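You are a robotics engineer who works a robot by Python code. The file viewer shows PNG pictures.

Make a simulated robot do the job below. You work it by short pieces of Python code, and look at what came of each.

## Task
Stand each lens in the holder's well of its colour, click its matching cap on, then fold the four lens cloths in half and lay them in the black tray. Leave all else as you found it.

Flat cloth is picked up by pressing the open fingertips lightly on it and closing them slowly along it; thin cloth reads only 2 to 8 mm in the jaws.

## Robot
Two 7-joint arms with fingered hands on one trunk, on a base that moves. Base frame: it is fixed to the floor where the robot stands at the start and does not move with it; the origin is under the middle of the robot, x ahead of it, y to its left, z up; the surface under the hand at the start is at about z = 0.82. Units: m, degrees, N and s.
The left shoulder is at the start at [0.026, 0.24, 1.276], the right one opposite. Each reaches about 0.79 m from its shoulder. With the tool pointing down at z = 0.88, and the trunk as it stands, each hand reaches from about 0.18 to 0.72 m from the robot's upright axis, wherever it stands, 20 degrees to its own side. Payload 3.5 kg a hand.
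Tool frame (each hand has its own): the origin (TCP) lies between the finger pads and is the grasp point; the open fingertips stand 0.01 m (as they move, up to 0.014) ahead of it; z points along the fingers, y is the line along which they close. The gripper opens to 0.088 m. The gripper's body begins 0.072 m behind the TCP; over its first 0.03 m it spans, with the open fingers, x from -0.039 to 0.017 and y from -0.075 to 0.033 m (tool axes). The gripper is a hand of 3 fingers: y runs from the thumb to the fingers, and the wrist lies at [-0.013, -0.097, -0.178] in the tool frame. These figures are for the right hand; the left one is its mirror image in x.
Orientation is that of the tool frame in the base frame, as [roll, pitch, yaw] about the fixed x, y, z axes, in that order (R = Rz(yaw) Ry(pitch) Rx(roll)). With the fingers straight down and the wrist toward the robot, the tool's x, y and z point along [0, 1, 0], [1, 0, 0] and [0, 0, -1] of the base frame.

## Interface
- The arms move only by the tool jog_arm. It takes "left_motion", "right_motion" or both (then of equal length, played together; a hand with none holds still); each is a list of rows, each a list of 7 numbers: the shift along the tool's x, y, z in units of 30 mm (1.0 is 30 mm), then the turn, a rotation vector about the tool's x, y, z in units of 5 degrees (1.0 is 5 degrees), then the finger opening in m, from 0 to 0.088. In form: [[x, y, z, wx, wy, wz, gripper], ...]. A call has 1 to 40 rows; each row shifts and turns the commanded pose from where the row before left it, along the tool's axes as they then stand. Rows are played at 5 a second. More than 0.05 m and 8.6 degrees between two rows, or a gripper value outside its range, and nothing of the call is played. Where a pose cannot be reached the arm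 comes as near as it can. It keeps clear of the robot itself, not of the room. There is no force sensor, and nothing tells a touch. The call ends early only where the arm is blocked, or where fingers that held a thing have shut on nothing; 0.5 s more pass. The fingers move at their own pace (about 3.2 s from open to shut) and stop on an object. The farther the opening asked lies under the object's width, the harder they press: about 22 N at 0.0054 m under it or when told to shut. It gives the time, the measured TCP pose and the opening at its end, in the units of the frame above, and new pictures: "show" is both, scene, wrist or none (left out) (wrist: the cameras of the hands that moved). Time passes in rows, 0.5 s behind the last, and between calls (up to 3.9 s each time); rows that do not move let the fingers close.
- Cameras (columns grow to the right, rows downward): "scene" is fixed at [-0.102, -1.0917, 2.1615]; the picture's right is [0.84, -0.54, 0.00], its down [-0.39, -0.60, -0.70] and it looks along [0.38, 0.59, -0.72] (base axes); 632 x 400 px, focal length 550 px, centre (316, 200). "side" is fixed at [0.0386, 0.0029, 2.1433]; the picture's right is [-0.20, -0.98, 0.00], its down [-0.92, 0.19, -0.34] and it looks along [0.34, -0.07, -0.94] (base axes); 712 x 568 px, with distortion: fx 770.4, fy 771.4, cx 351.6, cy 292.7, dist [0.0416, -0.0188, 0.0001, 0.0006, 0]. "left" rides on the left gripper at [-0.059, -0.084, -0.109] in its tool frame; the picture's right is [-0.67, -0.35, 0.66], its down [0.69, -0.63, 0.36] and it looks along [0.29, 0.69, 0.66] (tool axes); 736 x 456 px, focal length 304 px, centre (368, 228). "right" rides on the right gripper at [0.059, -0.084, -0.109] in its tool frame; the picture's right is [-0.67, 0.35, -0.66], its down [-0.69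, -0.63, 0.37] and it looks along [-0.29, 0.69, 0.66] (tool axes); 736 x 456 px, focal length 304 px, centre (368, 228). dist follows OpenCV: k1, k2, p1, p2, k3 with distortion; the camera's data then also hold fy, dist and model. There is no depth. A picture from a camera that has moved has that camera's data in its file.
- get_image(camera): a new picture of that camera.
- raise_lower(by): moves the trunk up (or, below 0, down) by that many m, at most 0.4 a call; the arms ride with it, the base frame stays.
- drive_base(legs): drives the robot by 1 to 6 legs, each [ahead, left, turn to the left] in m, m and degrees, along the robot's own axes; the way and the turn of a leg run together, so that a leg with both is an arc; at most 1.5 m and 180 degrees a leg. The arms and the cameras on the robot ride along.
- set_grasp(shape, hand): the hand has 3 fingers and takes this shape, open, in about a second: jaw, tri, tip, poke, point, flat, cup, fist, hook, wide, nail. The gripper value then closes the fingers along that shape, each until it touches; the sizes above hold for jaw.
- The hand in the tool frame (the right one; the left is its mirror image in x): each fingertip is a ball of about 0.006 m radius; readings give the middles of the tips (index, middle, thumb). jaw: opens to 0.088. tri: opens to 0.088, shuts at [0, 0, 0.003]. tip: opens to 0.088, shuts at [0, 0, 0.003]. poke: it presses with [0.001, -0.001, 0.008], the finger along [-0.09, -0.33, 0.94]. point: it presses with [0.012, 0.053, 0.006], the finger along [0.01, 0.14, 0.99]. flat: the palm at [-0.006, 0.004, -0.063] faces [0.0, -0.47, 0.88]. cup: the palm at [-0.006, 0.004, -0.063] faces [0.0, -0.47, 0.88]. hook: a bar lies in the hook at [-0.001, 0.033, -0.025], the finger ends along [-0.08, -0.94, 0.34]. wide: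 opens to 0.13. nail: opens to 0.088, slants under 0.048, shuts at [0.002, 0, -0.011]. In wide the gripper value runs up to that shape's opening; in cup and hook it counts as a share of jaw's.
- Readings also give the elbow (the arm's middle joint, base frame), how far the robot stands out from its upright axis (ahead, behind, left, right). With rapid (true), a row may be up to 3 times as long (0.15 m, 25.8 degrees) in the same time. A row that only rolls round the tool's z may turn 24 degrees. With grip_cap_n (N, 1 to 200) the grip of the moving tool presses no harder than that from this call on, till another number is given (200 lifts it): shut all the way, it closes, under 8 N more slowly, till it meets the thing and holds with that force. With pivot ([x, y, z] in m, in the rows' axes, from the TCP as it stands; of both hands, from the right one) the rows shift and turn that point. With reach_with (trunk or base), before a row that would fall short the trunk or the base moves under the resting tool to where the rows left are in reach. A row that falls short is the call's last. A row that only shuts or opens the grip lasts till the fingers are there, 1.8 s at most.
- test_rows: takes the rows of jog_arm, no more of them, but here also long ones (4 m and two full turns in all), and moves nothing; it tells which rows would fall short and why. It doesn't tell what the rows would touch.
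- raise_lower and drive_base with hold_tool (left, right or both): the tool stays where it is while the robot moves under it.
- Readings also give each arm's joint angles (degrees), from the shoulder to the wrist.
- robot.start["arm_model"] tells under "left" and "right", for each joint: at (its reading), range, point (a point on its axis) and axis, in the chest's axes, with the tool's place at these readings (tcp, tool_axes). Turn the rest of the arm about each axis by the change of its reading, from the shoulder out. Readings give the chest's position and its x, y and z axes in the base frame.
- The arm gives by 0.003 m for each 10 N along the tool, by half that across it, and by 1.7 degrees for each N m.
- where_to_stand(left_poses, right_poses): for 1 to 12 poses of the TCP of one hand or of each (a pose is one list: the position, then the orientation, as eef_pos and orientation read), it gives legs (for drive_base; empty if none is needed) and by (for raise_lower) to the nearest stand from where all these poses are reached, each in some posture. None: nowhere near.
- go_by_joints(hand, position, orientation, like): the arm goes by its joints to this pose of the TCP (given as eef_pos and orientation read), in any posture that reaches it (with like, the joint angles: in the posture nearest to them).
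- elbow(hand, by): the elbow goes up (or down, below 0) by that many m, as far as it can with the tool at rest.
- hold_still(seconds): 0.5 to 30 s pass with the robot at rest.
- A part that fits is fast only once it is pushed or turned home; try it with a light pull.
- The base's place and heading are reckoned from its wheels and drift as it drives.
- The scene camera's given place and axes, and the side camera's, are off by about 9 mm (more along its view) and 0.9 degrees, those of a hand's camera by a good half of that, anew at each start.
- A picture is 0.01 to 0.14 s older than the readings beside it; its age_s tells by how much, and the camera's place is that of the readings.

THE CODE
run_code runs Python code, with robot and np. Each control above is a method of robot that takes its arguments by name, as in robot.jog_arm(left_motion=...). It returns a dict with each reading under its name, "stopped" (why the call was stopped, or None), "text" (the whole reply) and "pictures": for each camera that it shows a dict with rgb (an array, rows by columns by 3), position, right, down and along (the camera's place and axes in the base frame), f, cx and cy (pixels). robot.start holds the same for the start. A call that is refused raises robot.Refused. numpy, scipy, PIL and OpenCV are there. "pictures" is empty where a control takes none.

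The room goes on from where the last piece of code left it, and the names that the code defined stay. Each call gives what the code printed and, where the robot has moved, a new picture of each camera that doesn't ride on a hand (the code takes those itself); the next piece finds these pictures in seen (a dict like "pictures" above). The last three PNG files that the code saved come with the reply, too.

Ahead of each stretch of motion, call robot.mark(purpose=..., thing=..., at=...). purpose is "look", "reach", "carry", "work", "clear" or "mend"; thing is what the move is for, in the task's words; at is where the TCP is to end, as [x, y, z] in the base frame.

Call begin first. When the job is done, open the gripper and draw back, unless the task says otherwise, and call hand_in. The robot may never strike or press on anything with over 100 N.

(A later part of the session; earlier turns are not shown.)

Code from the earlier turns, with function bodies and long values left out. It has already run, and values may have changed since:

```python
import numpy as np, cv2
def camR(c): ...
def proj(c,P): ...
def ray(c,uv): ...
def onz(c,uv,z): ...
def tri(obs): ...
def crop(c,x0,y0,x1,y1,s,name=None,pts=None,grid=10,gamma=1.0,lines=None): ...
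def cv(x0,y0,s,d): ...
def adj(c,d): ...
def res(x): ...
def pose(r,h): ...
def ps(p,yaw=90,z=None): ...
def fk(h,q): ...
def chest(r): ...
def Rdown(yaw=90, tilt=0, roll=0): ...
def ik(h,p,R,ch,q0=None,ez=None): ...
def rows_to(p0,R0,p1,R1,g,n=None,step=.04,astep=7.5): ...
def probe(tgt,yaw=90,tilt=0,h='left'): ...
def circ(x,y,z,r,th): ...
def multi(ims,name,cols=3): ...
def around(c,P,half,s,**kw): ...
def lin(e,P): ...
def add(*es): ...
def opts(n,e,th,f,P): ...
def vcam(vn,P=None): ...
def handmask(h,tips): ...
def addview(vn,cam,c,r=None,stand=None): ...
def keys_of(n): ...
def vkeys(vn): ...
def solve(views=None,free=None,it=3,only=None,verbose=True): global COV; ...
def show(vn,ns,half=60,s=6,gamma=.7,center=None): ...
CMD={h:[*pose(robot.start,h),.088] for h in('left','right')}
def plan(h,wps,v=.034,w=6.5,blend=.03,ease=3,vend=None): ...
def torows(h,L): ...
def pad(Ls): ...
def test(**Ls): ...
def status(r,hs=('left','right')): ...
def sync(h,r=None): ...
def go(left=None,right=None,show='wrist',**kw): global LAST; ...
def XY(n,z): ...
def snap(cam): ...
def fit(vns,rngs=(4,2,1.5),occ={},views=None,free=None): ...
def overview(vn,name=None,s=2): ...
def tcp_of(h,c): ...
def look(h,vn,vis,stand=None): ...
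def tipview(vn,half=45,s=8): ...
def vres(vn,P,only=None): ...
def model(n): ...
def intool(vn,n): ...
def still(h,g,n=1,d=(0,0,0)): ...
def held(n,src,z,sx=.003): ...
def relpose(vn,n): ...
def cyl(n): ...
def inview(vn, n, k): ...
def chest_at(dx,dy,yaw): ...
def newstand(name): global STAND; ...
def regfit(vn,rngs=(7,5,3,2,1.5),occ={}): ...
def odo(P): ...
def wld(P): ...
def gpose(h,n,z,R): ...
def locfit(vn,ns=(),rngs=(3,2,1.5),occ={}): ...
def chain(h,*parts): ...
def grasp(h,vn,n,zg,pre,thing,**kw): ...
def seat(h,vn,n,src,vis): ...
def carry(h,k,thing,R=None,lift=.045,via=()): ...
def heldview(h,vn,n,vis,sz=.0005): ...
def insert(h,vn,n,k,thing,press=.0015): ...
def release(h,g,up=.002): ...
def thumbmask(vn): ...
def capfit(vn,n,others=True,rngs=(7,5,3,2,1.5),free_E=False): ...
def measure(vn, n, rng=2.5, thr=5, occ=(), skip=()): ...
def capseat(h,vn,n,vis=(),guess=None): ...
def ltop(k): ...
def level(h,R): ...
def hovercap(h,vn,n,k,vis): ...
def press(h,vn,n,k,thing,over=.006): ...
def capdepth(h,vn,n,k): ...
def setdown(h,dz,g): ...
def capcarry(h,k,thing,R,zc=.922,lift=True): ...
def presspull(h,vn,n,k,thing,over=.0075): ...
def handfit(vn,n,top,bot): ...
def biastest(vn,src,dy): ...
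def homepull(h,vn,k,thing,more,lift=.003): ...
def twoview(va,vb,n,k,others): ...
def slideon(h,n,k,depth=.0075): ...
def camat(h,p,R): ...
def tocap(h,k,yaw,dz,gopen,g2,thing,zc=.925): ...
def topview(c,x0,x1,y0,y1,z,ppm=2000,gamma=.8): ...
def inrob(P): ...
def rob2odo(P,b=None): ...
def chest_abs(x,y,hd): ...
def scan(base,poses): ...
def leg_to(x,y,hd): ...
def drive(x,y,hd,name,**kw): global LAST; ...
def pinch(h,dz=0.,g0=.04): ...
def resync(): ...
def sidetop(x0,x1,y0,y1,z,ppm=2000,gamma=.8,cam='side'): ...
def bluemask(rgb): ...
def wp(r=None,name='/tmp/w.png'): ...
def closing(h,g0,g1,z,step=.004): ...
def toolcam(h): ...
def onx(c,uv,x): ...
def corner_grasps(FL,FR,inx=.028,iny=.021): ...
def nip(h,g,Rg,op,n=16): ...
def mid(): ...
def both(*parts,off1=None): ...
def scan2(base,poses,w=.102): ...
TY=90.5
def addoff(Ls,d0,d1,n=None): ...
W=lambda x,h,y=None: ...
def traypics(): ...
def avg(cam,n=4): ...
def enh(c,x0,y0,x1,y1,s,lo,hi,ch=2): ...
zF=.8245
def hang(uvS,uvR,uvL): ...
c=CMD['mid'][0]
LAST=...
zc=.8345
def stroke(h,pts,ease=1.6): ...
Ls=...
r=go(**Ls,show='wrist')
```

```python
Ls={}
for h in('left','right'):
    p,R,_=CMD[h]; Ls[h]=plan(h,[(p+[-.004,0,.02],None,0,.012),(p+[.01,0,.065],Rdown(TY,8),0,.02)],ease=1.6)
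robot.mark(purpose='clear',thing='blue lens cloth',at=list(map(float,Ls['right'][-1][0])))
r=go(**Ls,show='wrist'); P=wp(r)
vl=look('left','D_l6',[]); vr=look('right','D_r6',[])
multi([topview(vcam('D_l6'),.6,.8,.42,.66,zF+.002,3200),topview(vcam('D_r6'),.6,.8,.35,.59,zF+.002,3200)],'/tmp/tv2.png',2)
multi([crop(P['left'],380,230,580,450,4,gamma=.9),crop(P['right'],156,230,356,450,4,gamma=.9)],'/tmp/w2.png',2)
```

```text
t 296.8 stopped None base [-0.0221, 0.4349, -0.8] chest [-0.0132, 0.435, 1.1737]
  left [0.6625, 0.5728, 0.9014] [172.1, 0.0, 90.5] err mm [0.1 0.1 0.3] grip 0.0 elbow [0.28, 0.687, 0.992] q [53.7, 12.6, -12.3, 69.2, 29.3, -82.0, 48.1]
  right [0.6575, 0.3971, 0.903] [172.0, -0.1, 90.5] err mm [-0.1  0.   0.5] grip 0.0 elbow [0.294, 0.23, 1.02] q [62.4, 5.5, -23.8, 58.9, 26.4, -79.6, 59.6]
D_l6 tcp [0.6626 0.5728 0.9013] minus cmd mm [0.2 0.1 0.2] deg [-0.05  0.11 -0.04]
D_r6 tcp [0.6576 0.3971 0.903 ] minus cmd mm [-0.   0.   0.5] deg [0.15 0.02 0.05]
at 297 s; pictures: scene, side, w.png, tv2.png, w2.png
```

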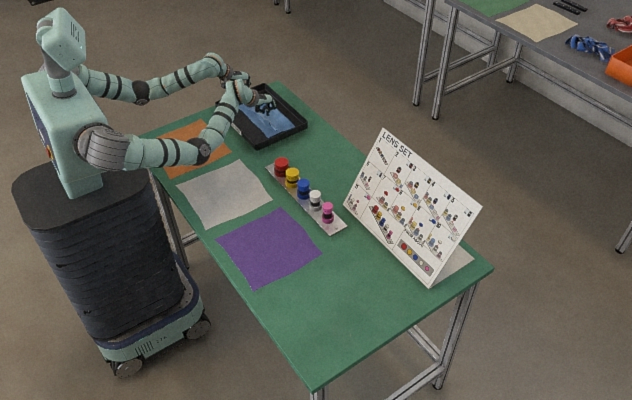

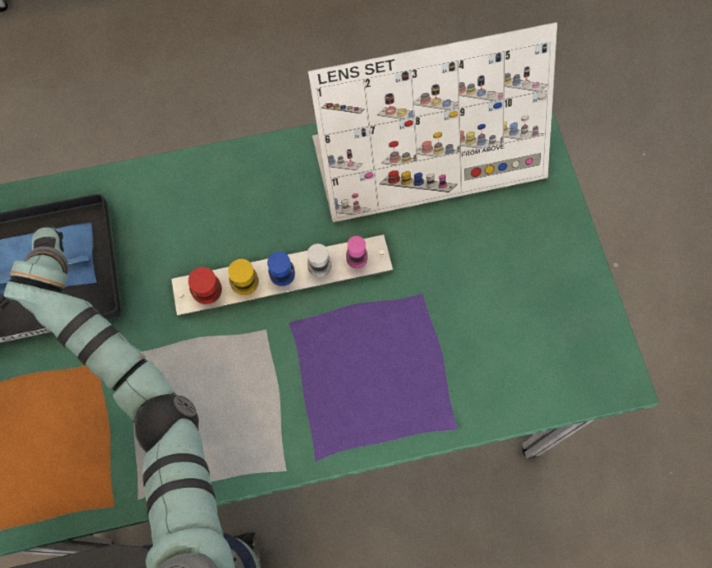

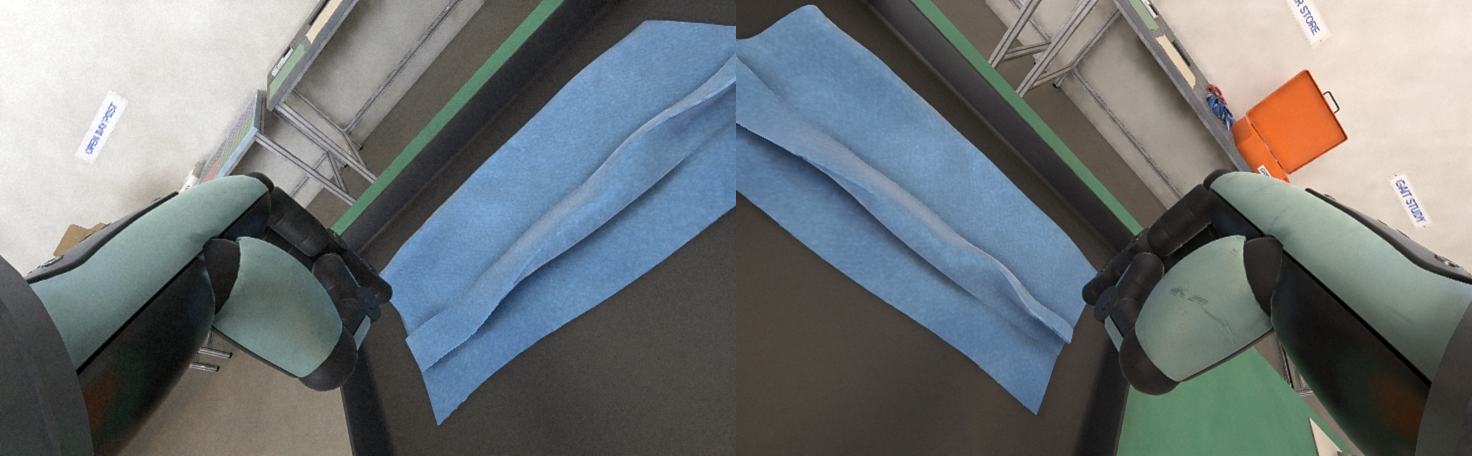

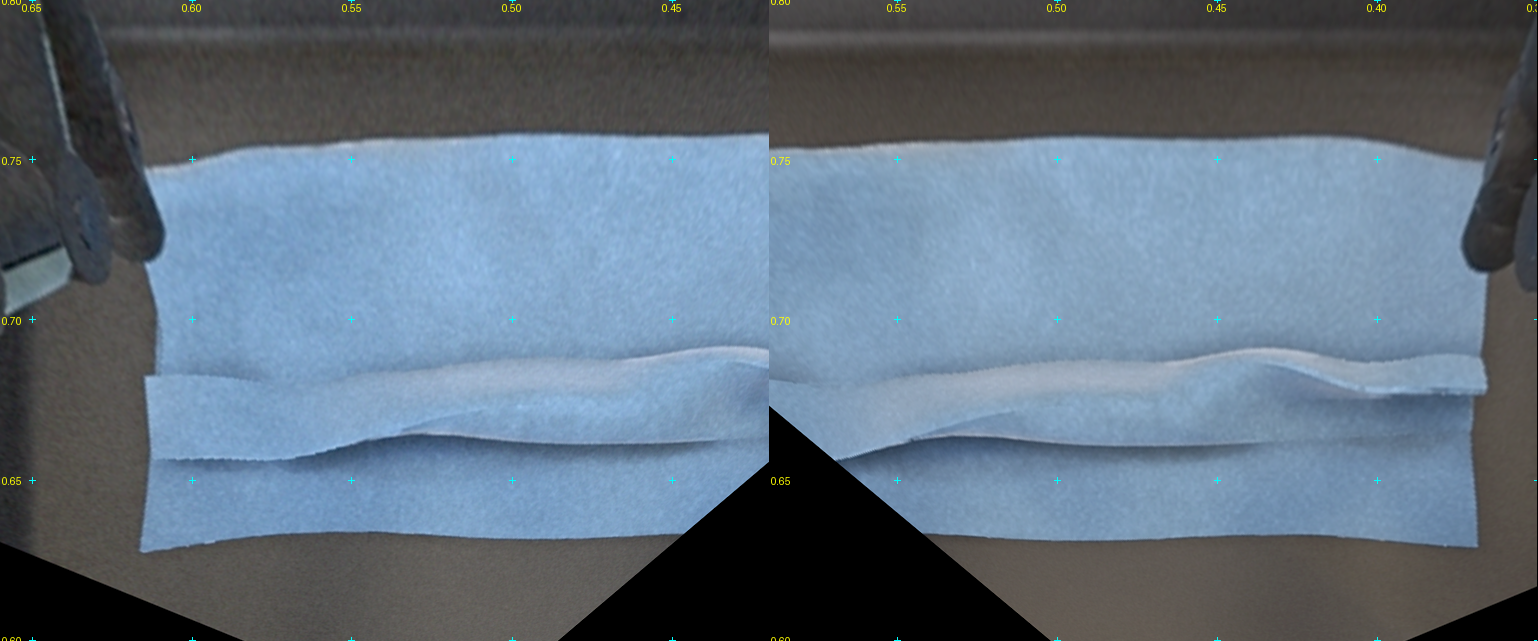

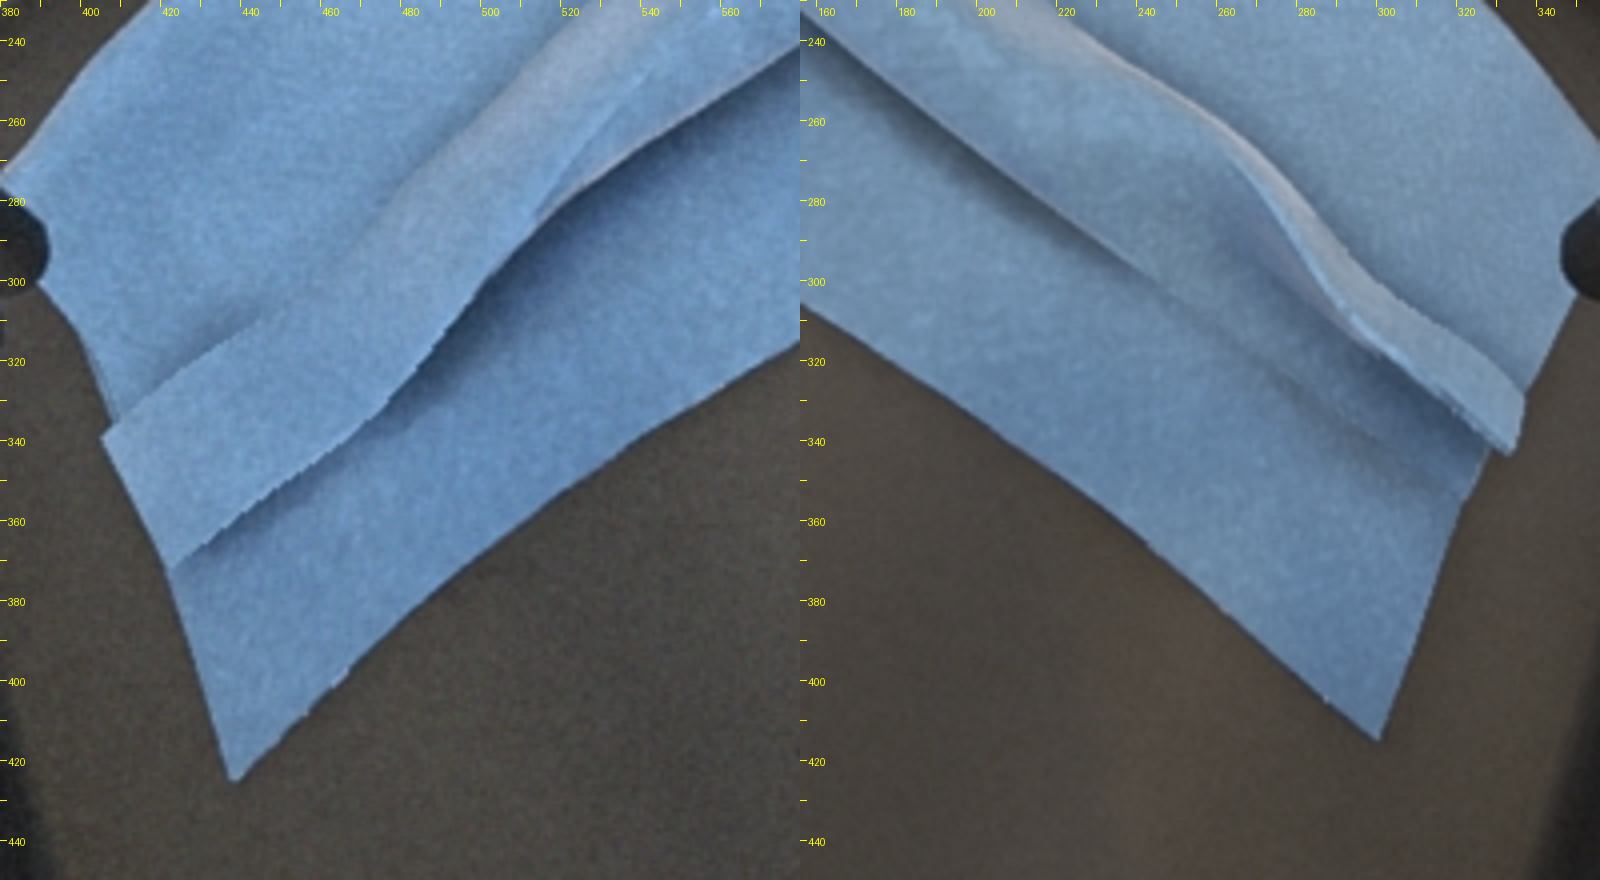

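```python
robot.mark(purpose='mend',thing='blue lens cloth',at=list(map(float,CMD['right'][0])))
for h in('left','right'):
    r=robot.set_grasp(shape='hook',hand=h); LAST=r
r=robot.hold_still(seconds=.6); LAST=r
status(r); print(r['left_fingertips'],r['right_fingertips'],r['left_grip_width'],r['right_grip_width'])
P=wp(); sc=snap('scene')
multi([crop(P['left'],290,170,430,330,6,gamma=.6),crop(sc,215,65,295,125,12,gamma=.6)],'/tmp/w2.png',2)
```

```text
t 300.6 stopped None base [-0.0221, 0.4349, -0.8] chest [-0.0132, 0.4349, 1.1737]
  left [0.6625, 0.5728, 0.9013] [172.1, 0.0, 90.5] err mm [0.1 0.1 0.2] grip 0.04 elbow [0.28, 0.687, 0.992] q [53.7, 12.6, -12.3, 69.2, 29.3, -82.0, 48.2]
  right [0.6576, 0.397, 0.903] [172.0, -0.1, 90.5] err mm [-0.  -0.1  0.5] grip 0.04 elbow [0.294, 0.23, 1.021] q [62.4, 5.5, -23.8, 58.9, 26.4, -79.6, 59.6]
[[-0.0063, 0.0289, -0.0142], [0.009, 0.0312, -0.0082], [-0.0422, 0.0411, -0.0357]] [[0.0067, 0.0275, -0.0132], [-0.0091, 0.0307, -0.0091], [0.0408, 0.04, -0.0353]] 0.04 0.04
at 301 s; pictures: scene, side, w.png, w2.png
```

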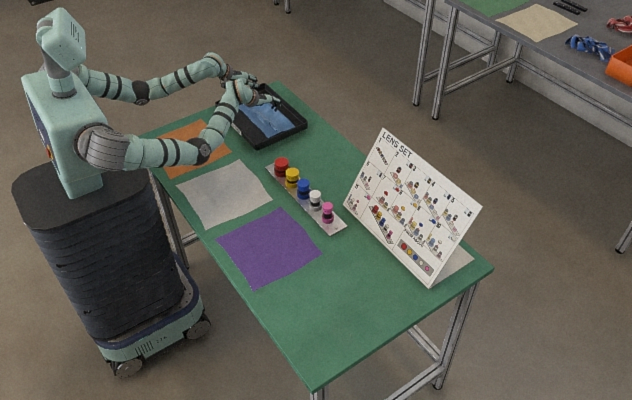

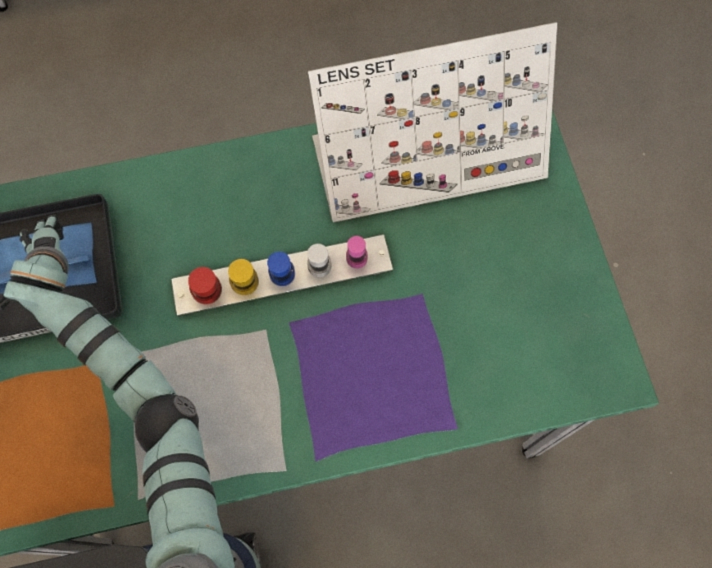

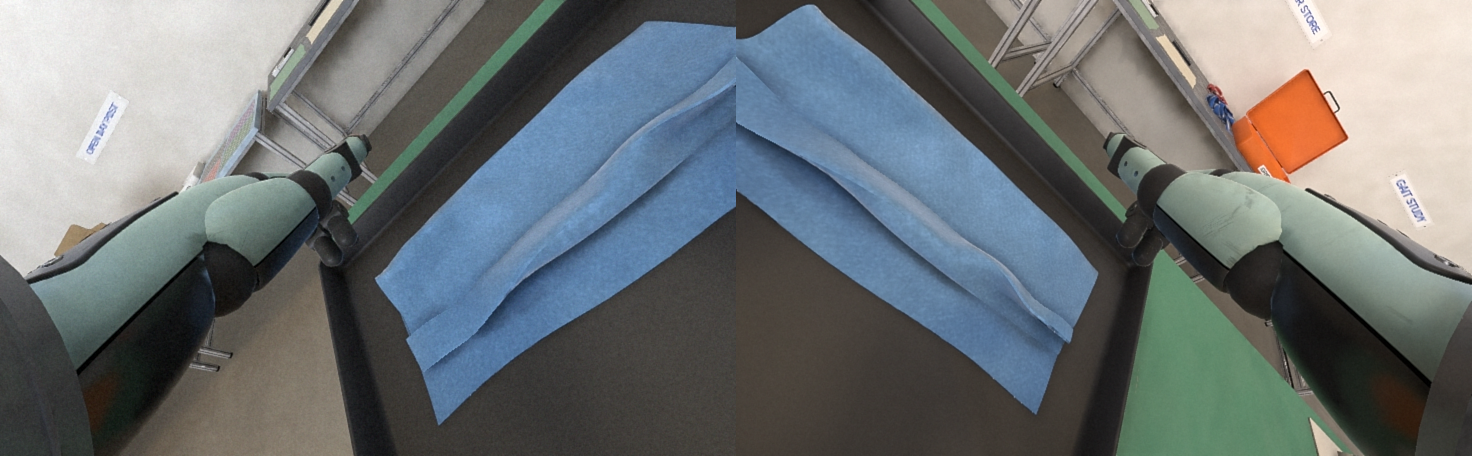

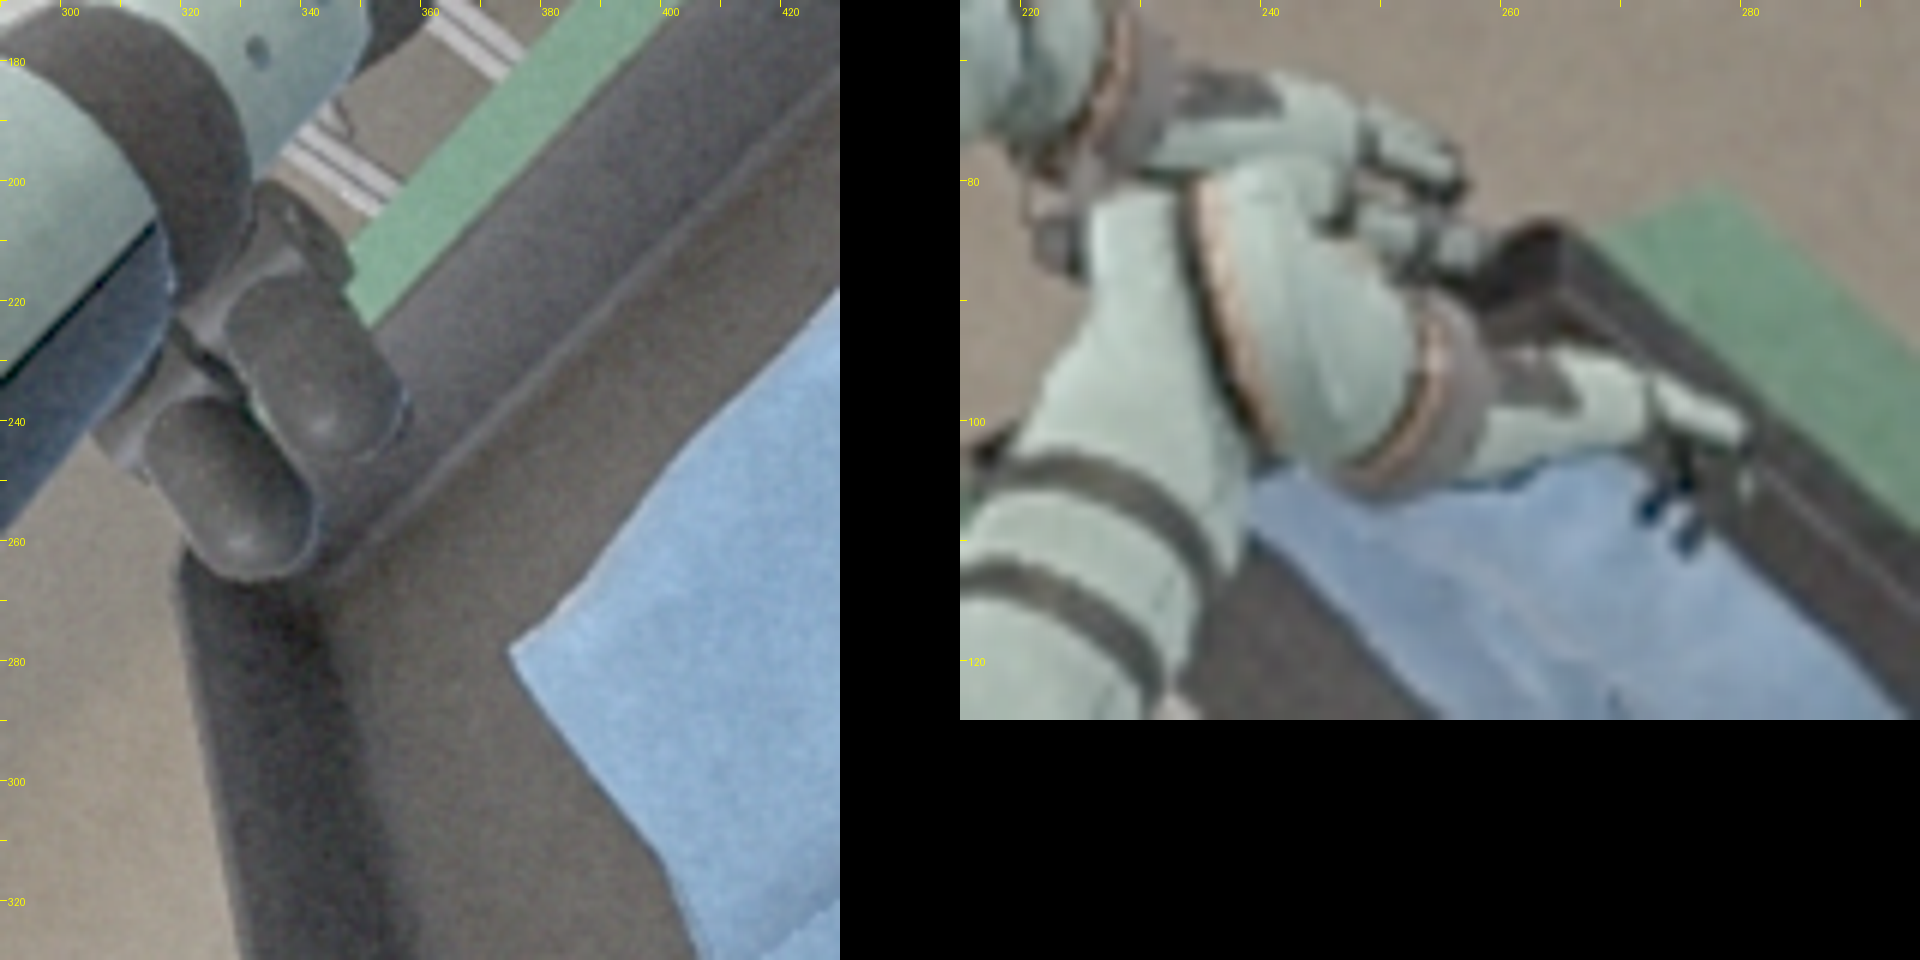

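```python
for h in('left','right'): CMD[h][2]=.088
def stroke(h,pts,ease=1.6,k=1,g=.088):
    tip=np.array(LAST[h+'_fingertips'][k]); W_=[]
    for x,y,z,t,v in pts:
        R=Rdown(TY,t); W_.append((odo([x,y,z])-R@tip,R,g,v))
    return plan(h,W_,ease=ease)
zc=.8300
Ls={h:stroke(h,[(x0+.001,y,.848,13,.018),(x0,y,zc,13,.006),(x0-.002,y,zc,13,.002),(.672,y,zc,10,.005)]) for h,y,x0 in(('left',.592,.699),('right',.393,.702))}
print(test(**Ls))
```

```text
([16, 16], ['every row is in reach'])
at 301 s; pictures: scene, side
```

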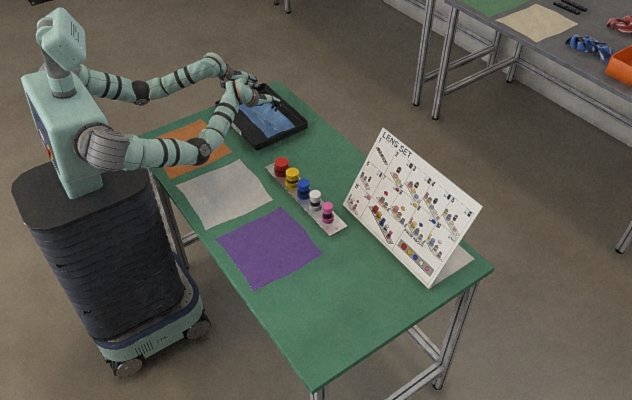

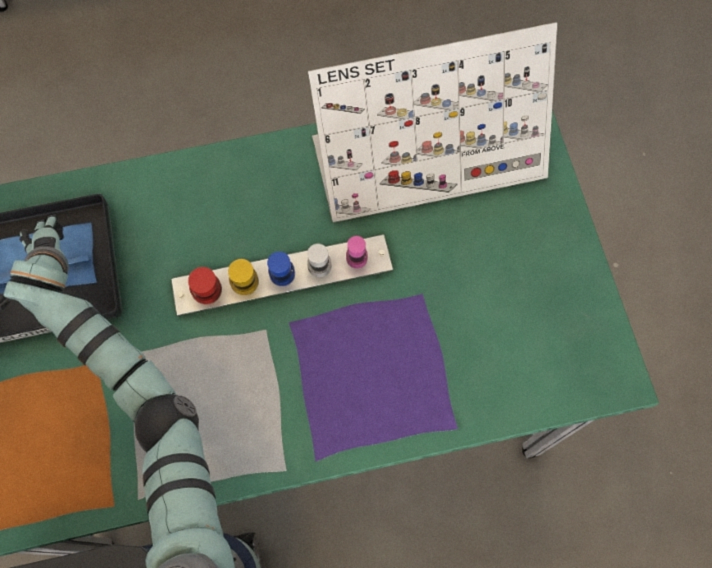

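```python
robot.mark(purpose='mend',thing='blue lens cloth',at=list(map(float,Ls['right'][-1][0])))
r=go(**Ls,show='wrist'); print(r['left_fingertips'],r['right_fingertips'])
def tipsw(h): p,R=pose(LAST,h); return [wld(p+R@np.array(t)).round(4) for t in LAST[h+'_fingertips']]
print(tipsw('left'),tipsw('right'))
P=wp(r); sc,s=traypics()
multi([crop(P['left'],280,170,480,350,4,gamma=.8),crop(P['right'],256,170,456,350,4,gamma=.8)],'/tmp/w2.png',2)
```

```text
t 304.3 stopped None base [-0.0221, 0.4349, -0.8] chest [-0.0145, 0.4348, 1.1744]
  left [0.6424, 0.5754, 0.8175] [169.7, 0.0, 90.5] err mm [-0.4 -0.3  1. ] grip 0.04 elbow [0.2471, 0.694, 0.957] q [44.9, 12.2, -16.9, 67.5, 19.8, -66.7, 47.8]
  right [0.6431, 0.3944, 0.8173] [169.8, -0.2, 90.6] err mm [-0.2 -0.4  1.6] grip 0.04 elbow [0.273, 0.224, 0.99] q [55.7, 5.5, -31.0, 54.3, 17.1, -64.6, 62.3]
[[-0.0063, 0.0289, -0.0142], [0.009, 0.0312, -0.0082], [-0.0422, 0.0411, -0.0357]] [[0.0067, 0.0275, -0.0132], [-0.0094, 0.0299, -0.0096], [0.0408, 0.04, -0.0353]]
[array([0.6683, 0.5763, 0.8366]), array([0.6716, 0.5917, 0.8311]), array([0.6768, 0.5405, 0.86  ])] [array([0.6678, 0.4083, 0.8352]), array([0.6709, 0.3922, 0.832 ]), array([0.6758, 0.4424, 0.8593])]
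at 304 s; pictures: scene, side, w.png, tr.png, w2.png
```

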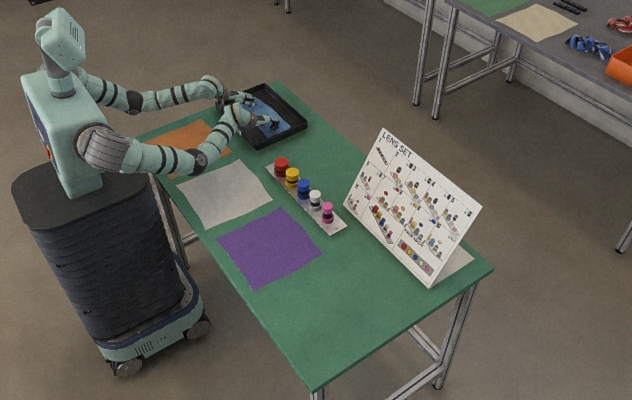

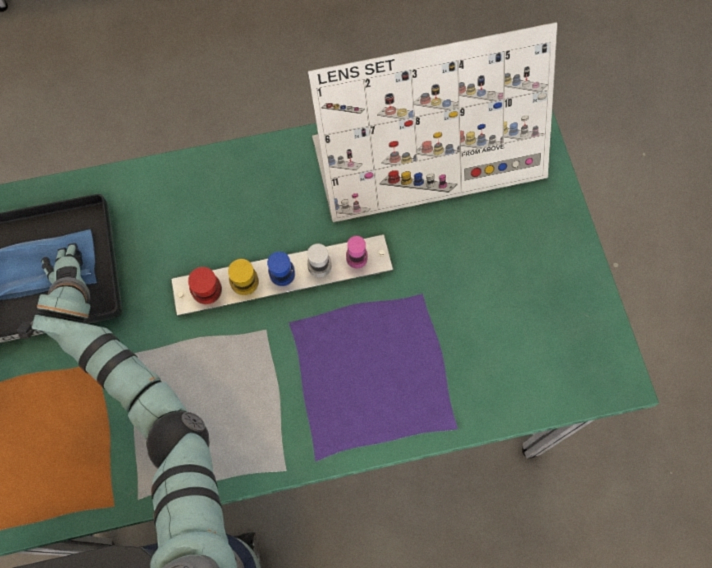

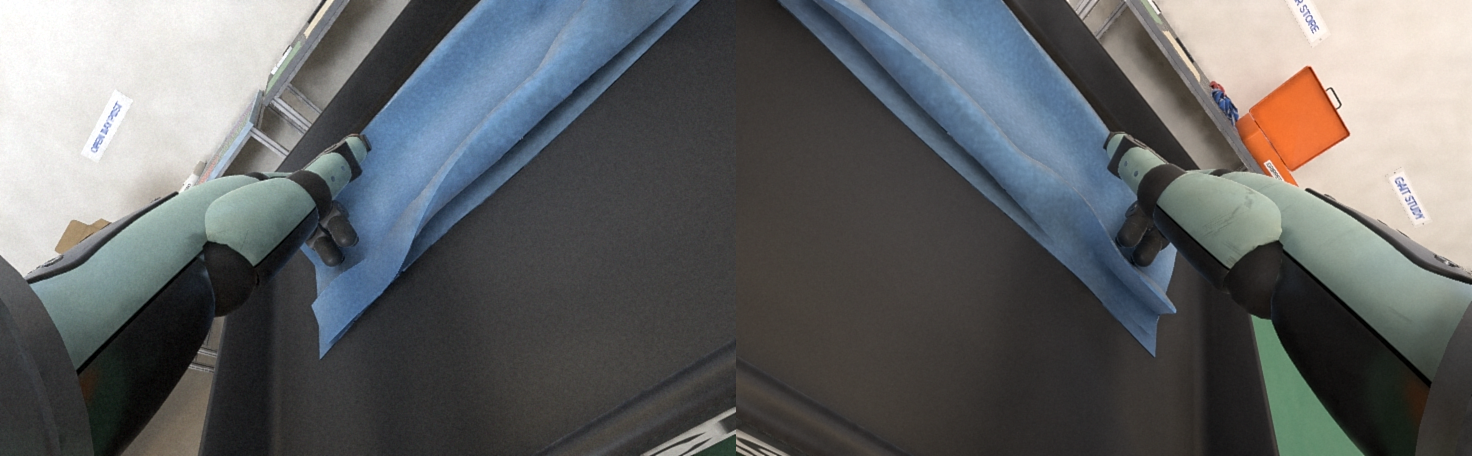

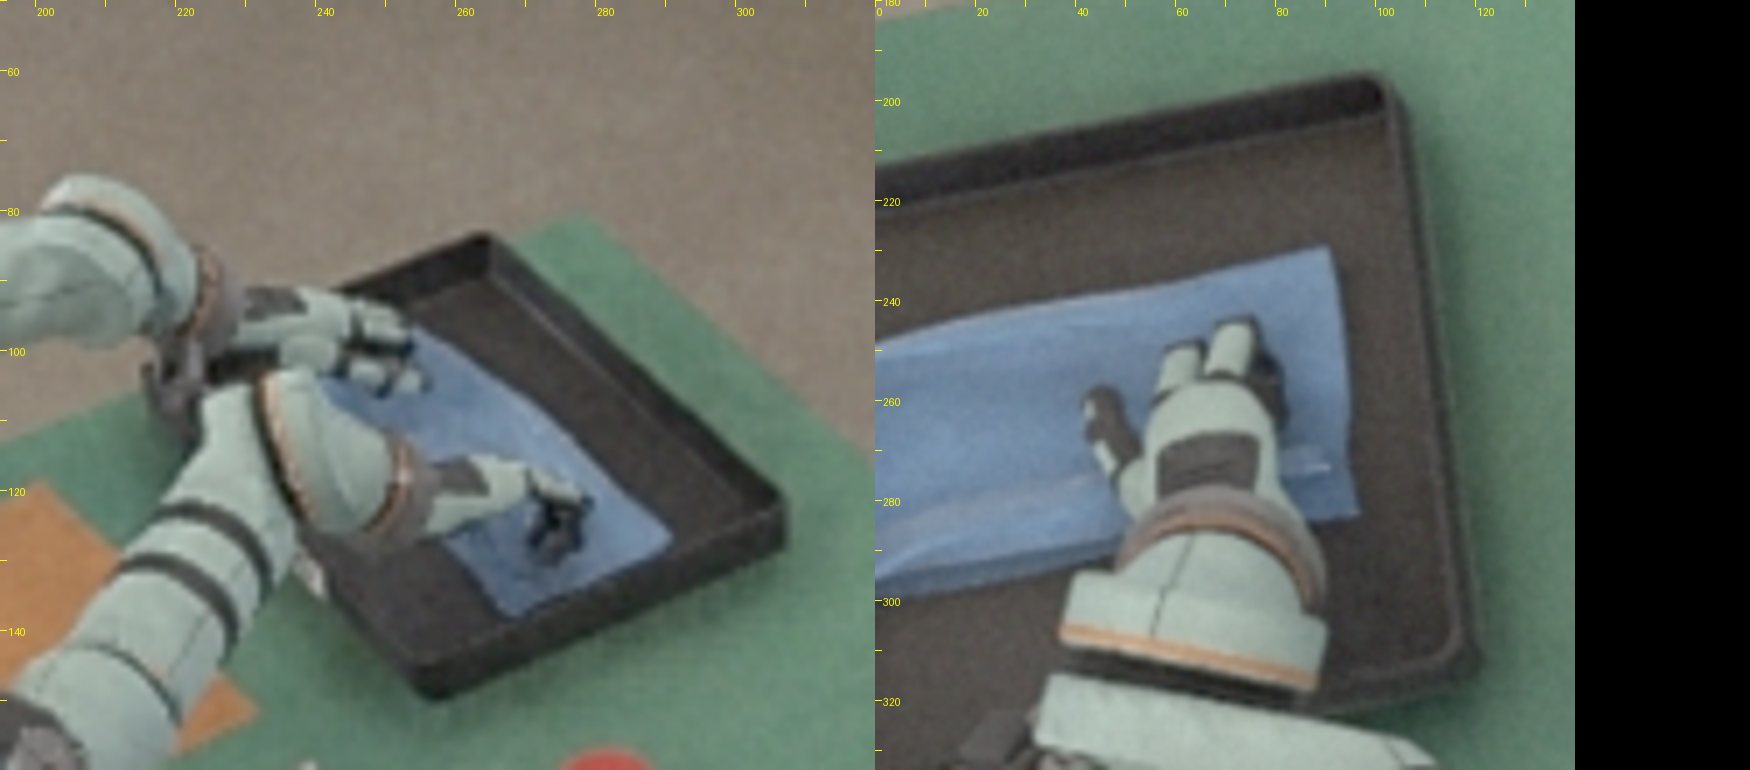

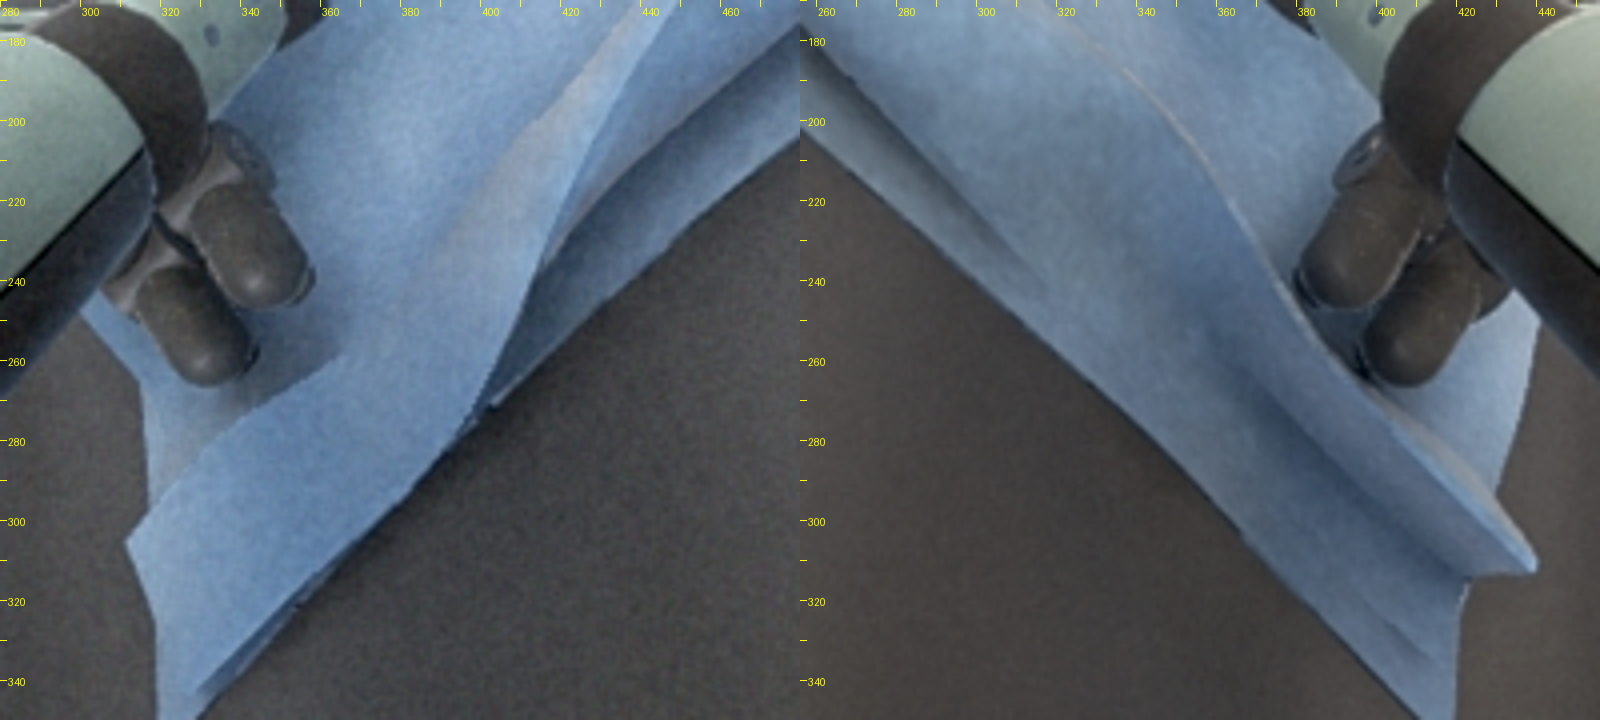

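```python
Ls={}
for h,y in(('left',.588),('right',.398)):
    p,R,_=CMD[h]; Ls[h]=plan(h,[(p+[.003,0,.03],None,.088,.012),(odo([.685,y,.905]),Rdown(TY,22),.088,.022)],ease=1.6)
robot.mark(purpose='mend',thing='blue lens cloth',at=list(map(float,Ls['right'][-1][0])))
r=go(**Ls,show='wrist'); P=wp(r)
vl=look('left','D_l7',[]); vr=look('right','D_r7',[])
multi([topview(vcam('D_l7'),.6,.8,.42,.66,zF+.002,3200),topview(vcam('D_r7'),.6,.8,.35,.59,zF+.002,3200)],'/tmp/tv2.png',2)
sa=avg('side'); ca=avg('scene')
multi([enh(sa,0,215,105,305,8,70,180),enh(ca,235,85,300,145,13,70,180)],'/tmp/e.png',2)
```

```text
t 306.3 stopped None base [-0.0221, 0.4349, -0.8] chest [-0.0135, 0.4349, 1.1746]
  left [0.6849, 0.5802, 0.905] [158.3, -0.1, 90.5] err mm [-0.1 -0.8  0. ] grip 0.04 elbow [0.267, 0.702, 0.979] q [49.7, 14.9, -16.4, 71.2, 16.4, -63.8, 49.0]
  right [0.6854, 0.3906, 0.9056] [158.4, -0.1, 90.5] err mm [ 0.4 -0.4  0.6] grip 0.04 elbow [0.288, 0.216, 1.011] q [59.9, 7.9, -29.1, 59.3, 12.1, -63.4, 63.4]
D_l7 tcp [0.685  0.5803 0.9049] minus cmd mm [-0.  -0.7 -0.1] deg [0.12 0.24 0.  ]
D_r7 tcp [0.6854 0.3904 0.9057] minus cmd mm [ 0.4 -0.6  0.7] deg [0.15 0.41 0.13]
at 306 s; pictures: scene, side, w.png, tv2.png, e.png
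```

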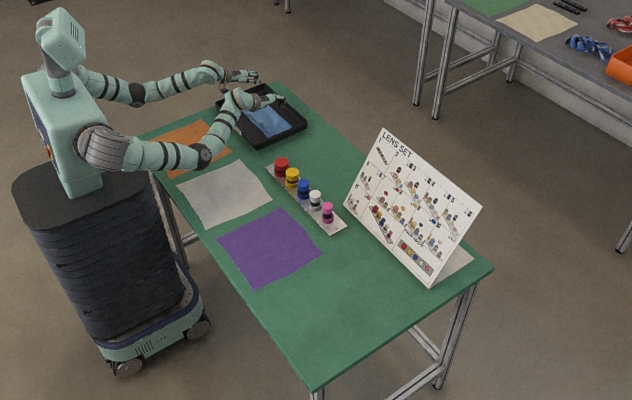

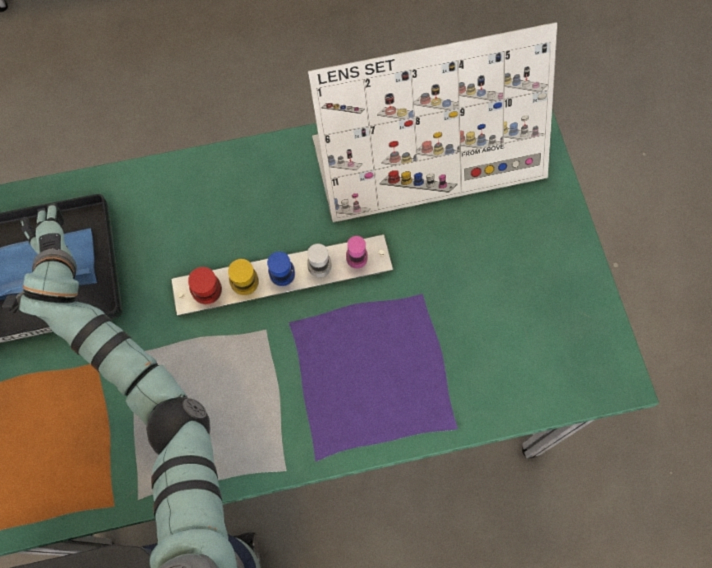

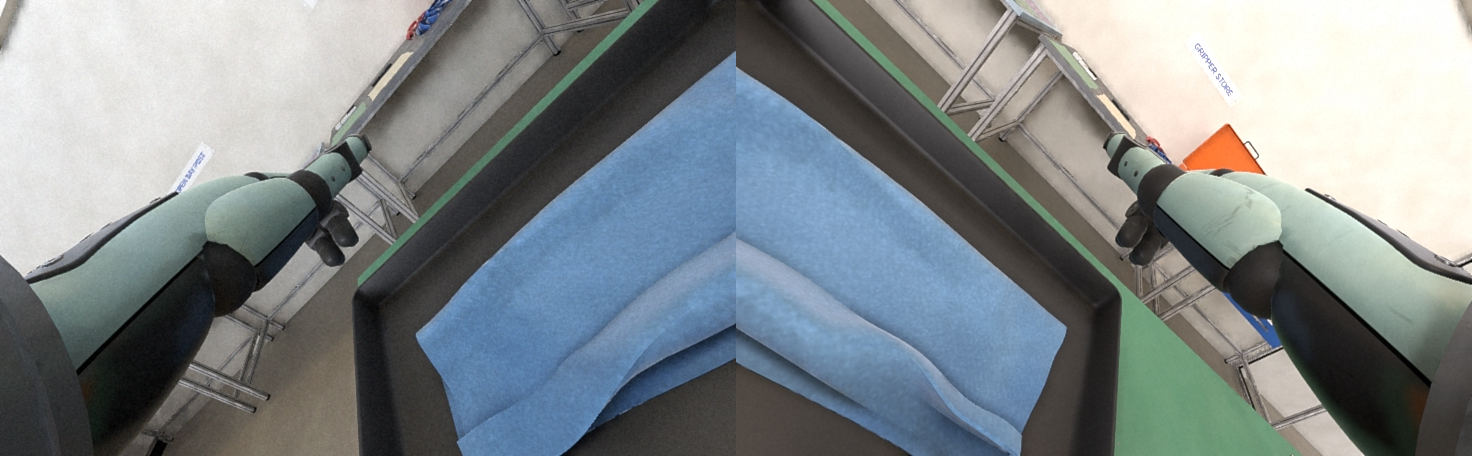

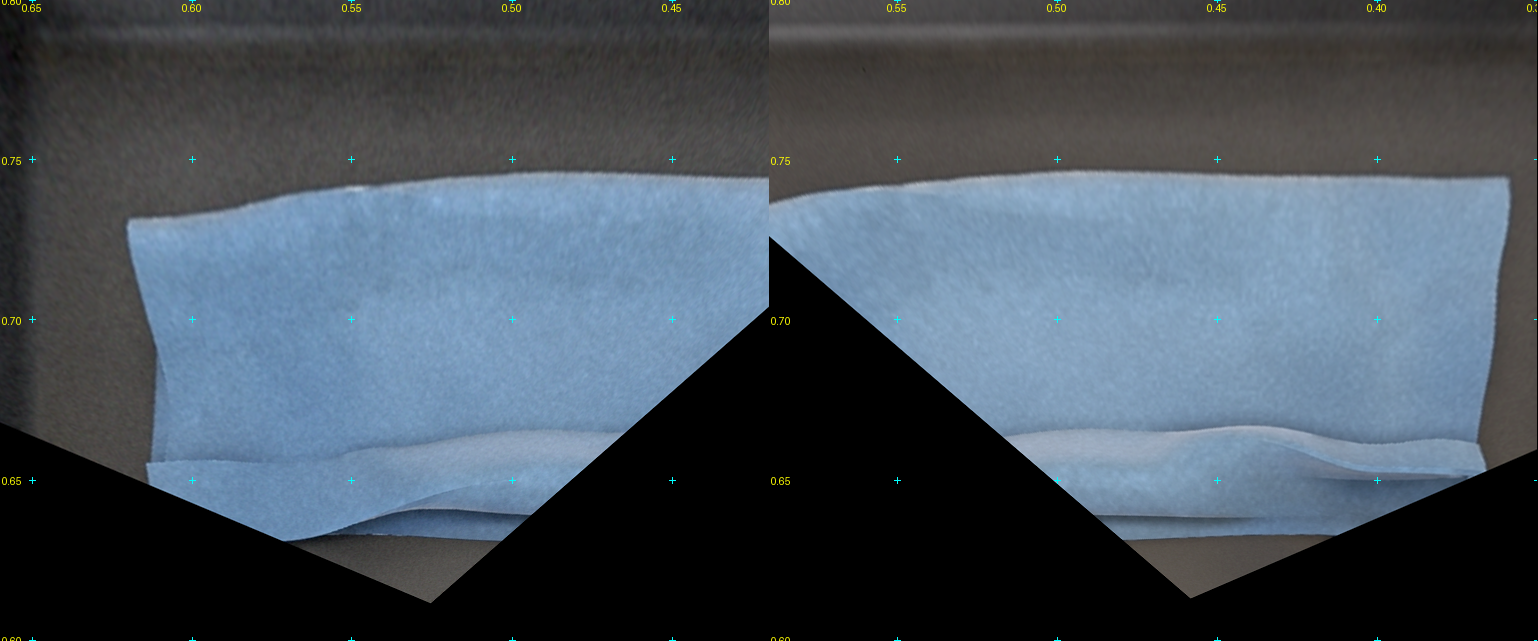

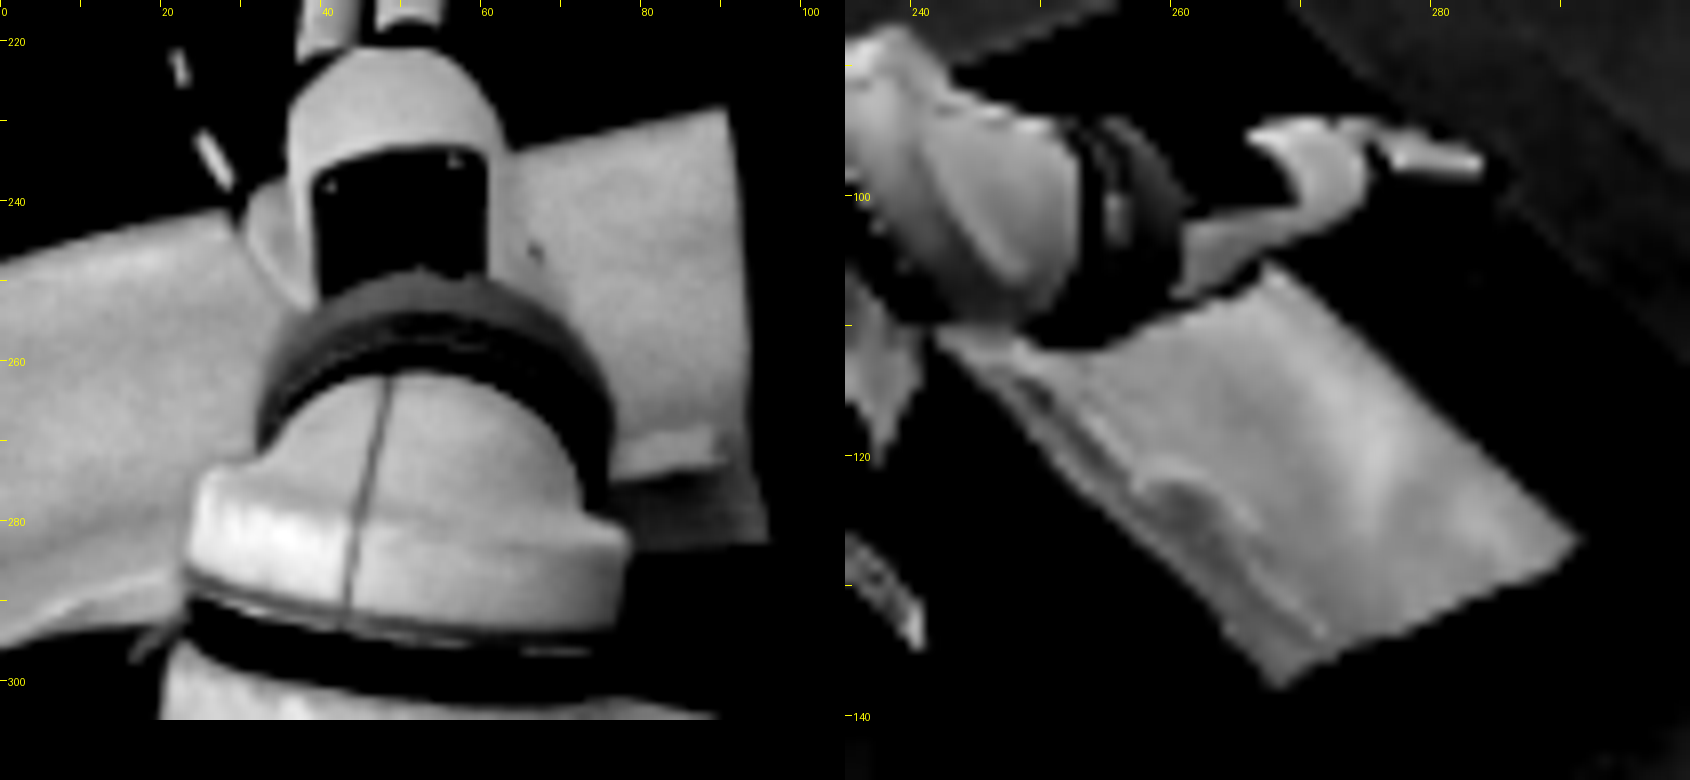

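```python
for h in('left','right'):
    r=robot.set_grasp(shape='jaw',hand=h); LAST=r
r=robot.raise_lower(by=-.07,hold_tool='both'); LAST=r; status(r); print(resync())
for h in('left','right'): CMD[h][2]=.088
G={'left':np.array([.707,.588,.8335]),'right':np.array([.726,.397,.8335])}
Ls={h:plan(h,[(odo([min(G[h][0],.713),G[h][1],.905]),Rdown(TY,7),op)],ease=1.6) for h,op in(('left',.052),('right',.04))}
print(test(**Ls))
```

```text
t 310.9 stopped None base [-0.0221, 0.4349, -0.8] chest [0.0127, 0.4346, 1.1005]
  left [0.6847, 0.5809, 0.9061] [158.2, -0.1, 90.5] err mm [-0.3 -0.1  1.1] grip 0.0814 elbow [0.297, 0.704, 0.904] q [55.0, 16.3, -10.6, 86.3, 24.8, -83.0, 50.1]
  right [0.6843, 0.3905, 0.9068] [158.3, -0.1, 90.6] err mm [-0.7 -0.5  1.8] grip 0.0814 elbow [0.315, 0.21, 0.932] q [64.1, 9.8, -22.9, 76.4, 20.2, -82.8, 62.6]
{'left': array([0.6844, 0.5809, 0.9051]), 'right': array([0.685 , 0.3906, 0.9055])}
([10, 10], ['every row is in reach'])
at 316 s; pictures: scene, side
```

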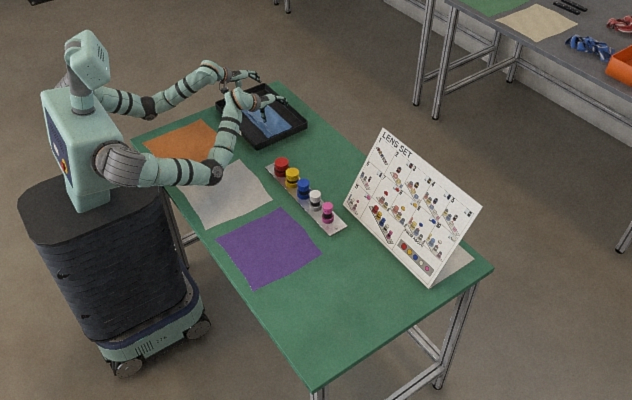

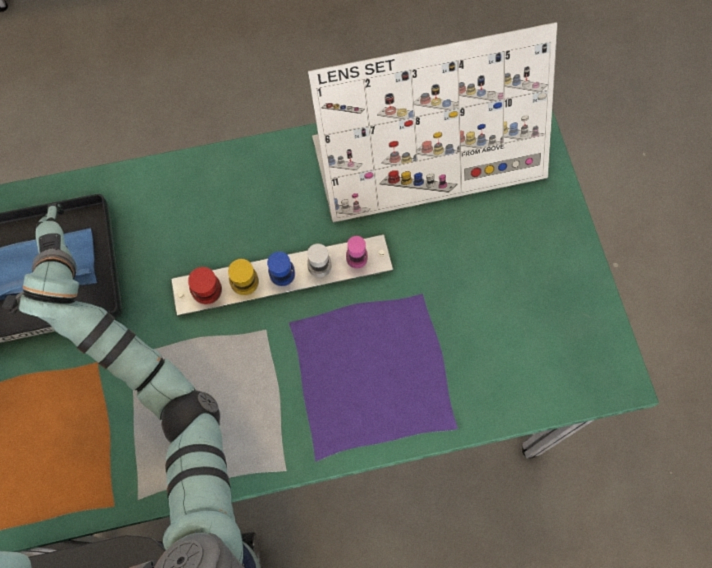

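```python
r=go(**Ls,show='none')
if min(r['left_elbow'][2],r['right_elbow'][2])>.965:
    r=robot.raise_lower(by=-.075,hold_tool='both'); LAST=r; status(r); print(r['chest axes'])
    Rg=Rdown(TY,0)
    Ls={h:plan(h,[(odo(G[h])+[0,0,.03],Rg,op,.02),(odo(G[h])+[0,0,.01],Rg,op,.012),(odo(G[h]),None,None,.005)],ease=1.6) for h,op in(('left',.052),('right',.038))}
    print(test(**Ls))
    for h in G: print(ik(h,odo(G[h]),Rg,chest(LAST),LAST[h+'_joint angles']))
```

```text
t 320.7 stopped None base [-0.0221, 0.4349, -0.8] chest [0.0135, 0.4346, 1.1004]
  left [0.7074, 0.5807, 0.905] [172.8, 0.0, 90.4] err mm [ 0.4 -0.3  0. ] grip 0.0525 elbow [0.336, 0.679, 0.957] q [67.5, 14.8, -6.1, 67.4, 35.3, -92.5, 47.4]
  right [0.7134, 0.3904, 0.9048] [172.9, -0.1, 90.4] err mm [ 0.4  0.4 -0.2] grip 0.04 elbow [0.35, 0.234, 1.005] q [79.2, 9.9, -22.8, 51.8, 36.6, -84.3, 58.4]
at 321 s; pictures: scene, side
```

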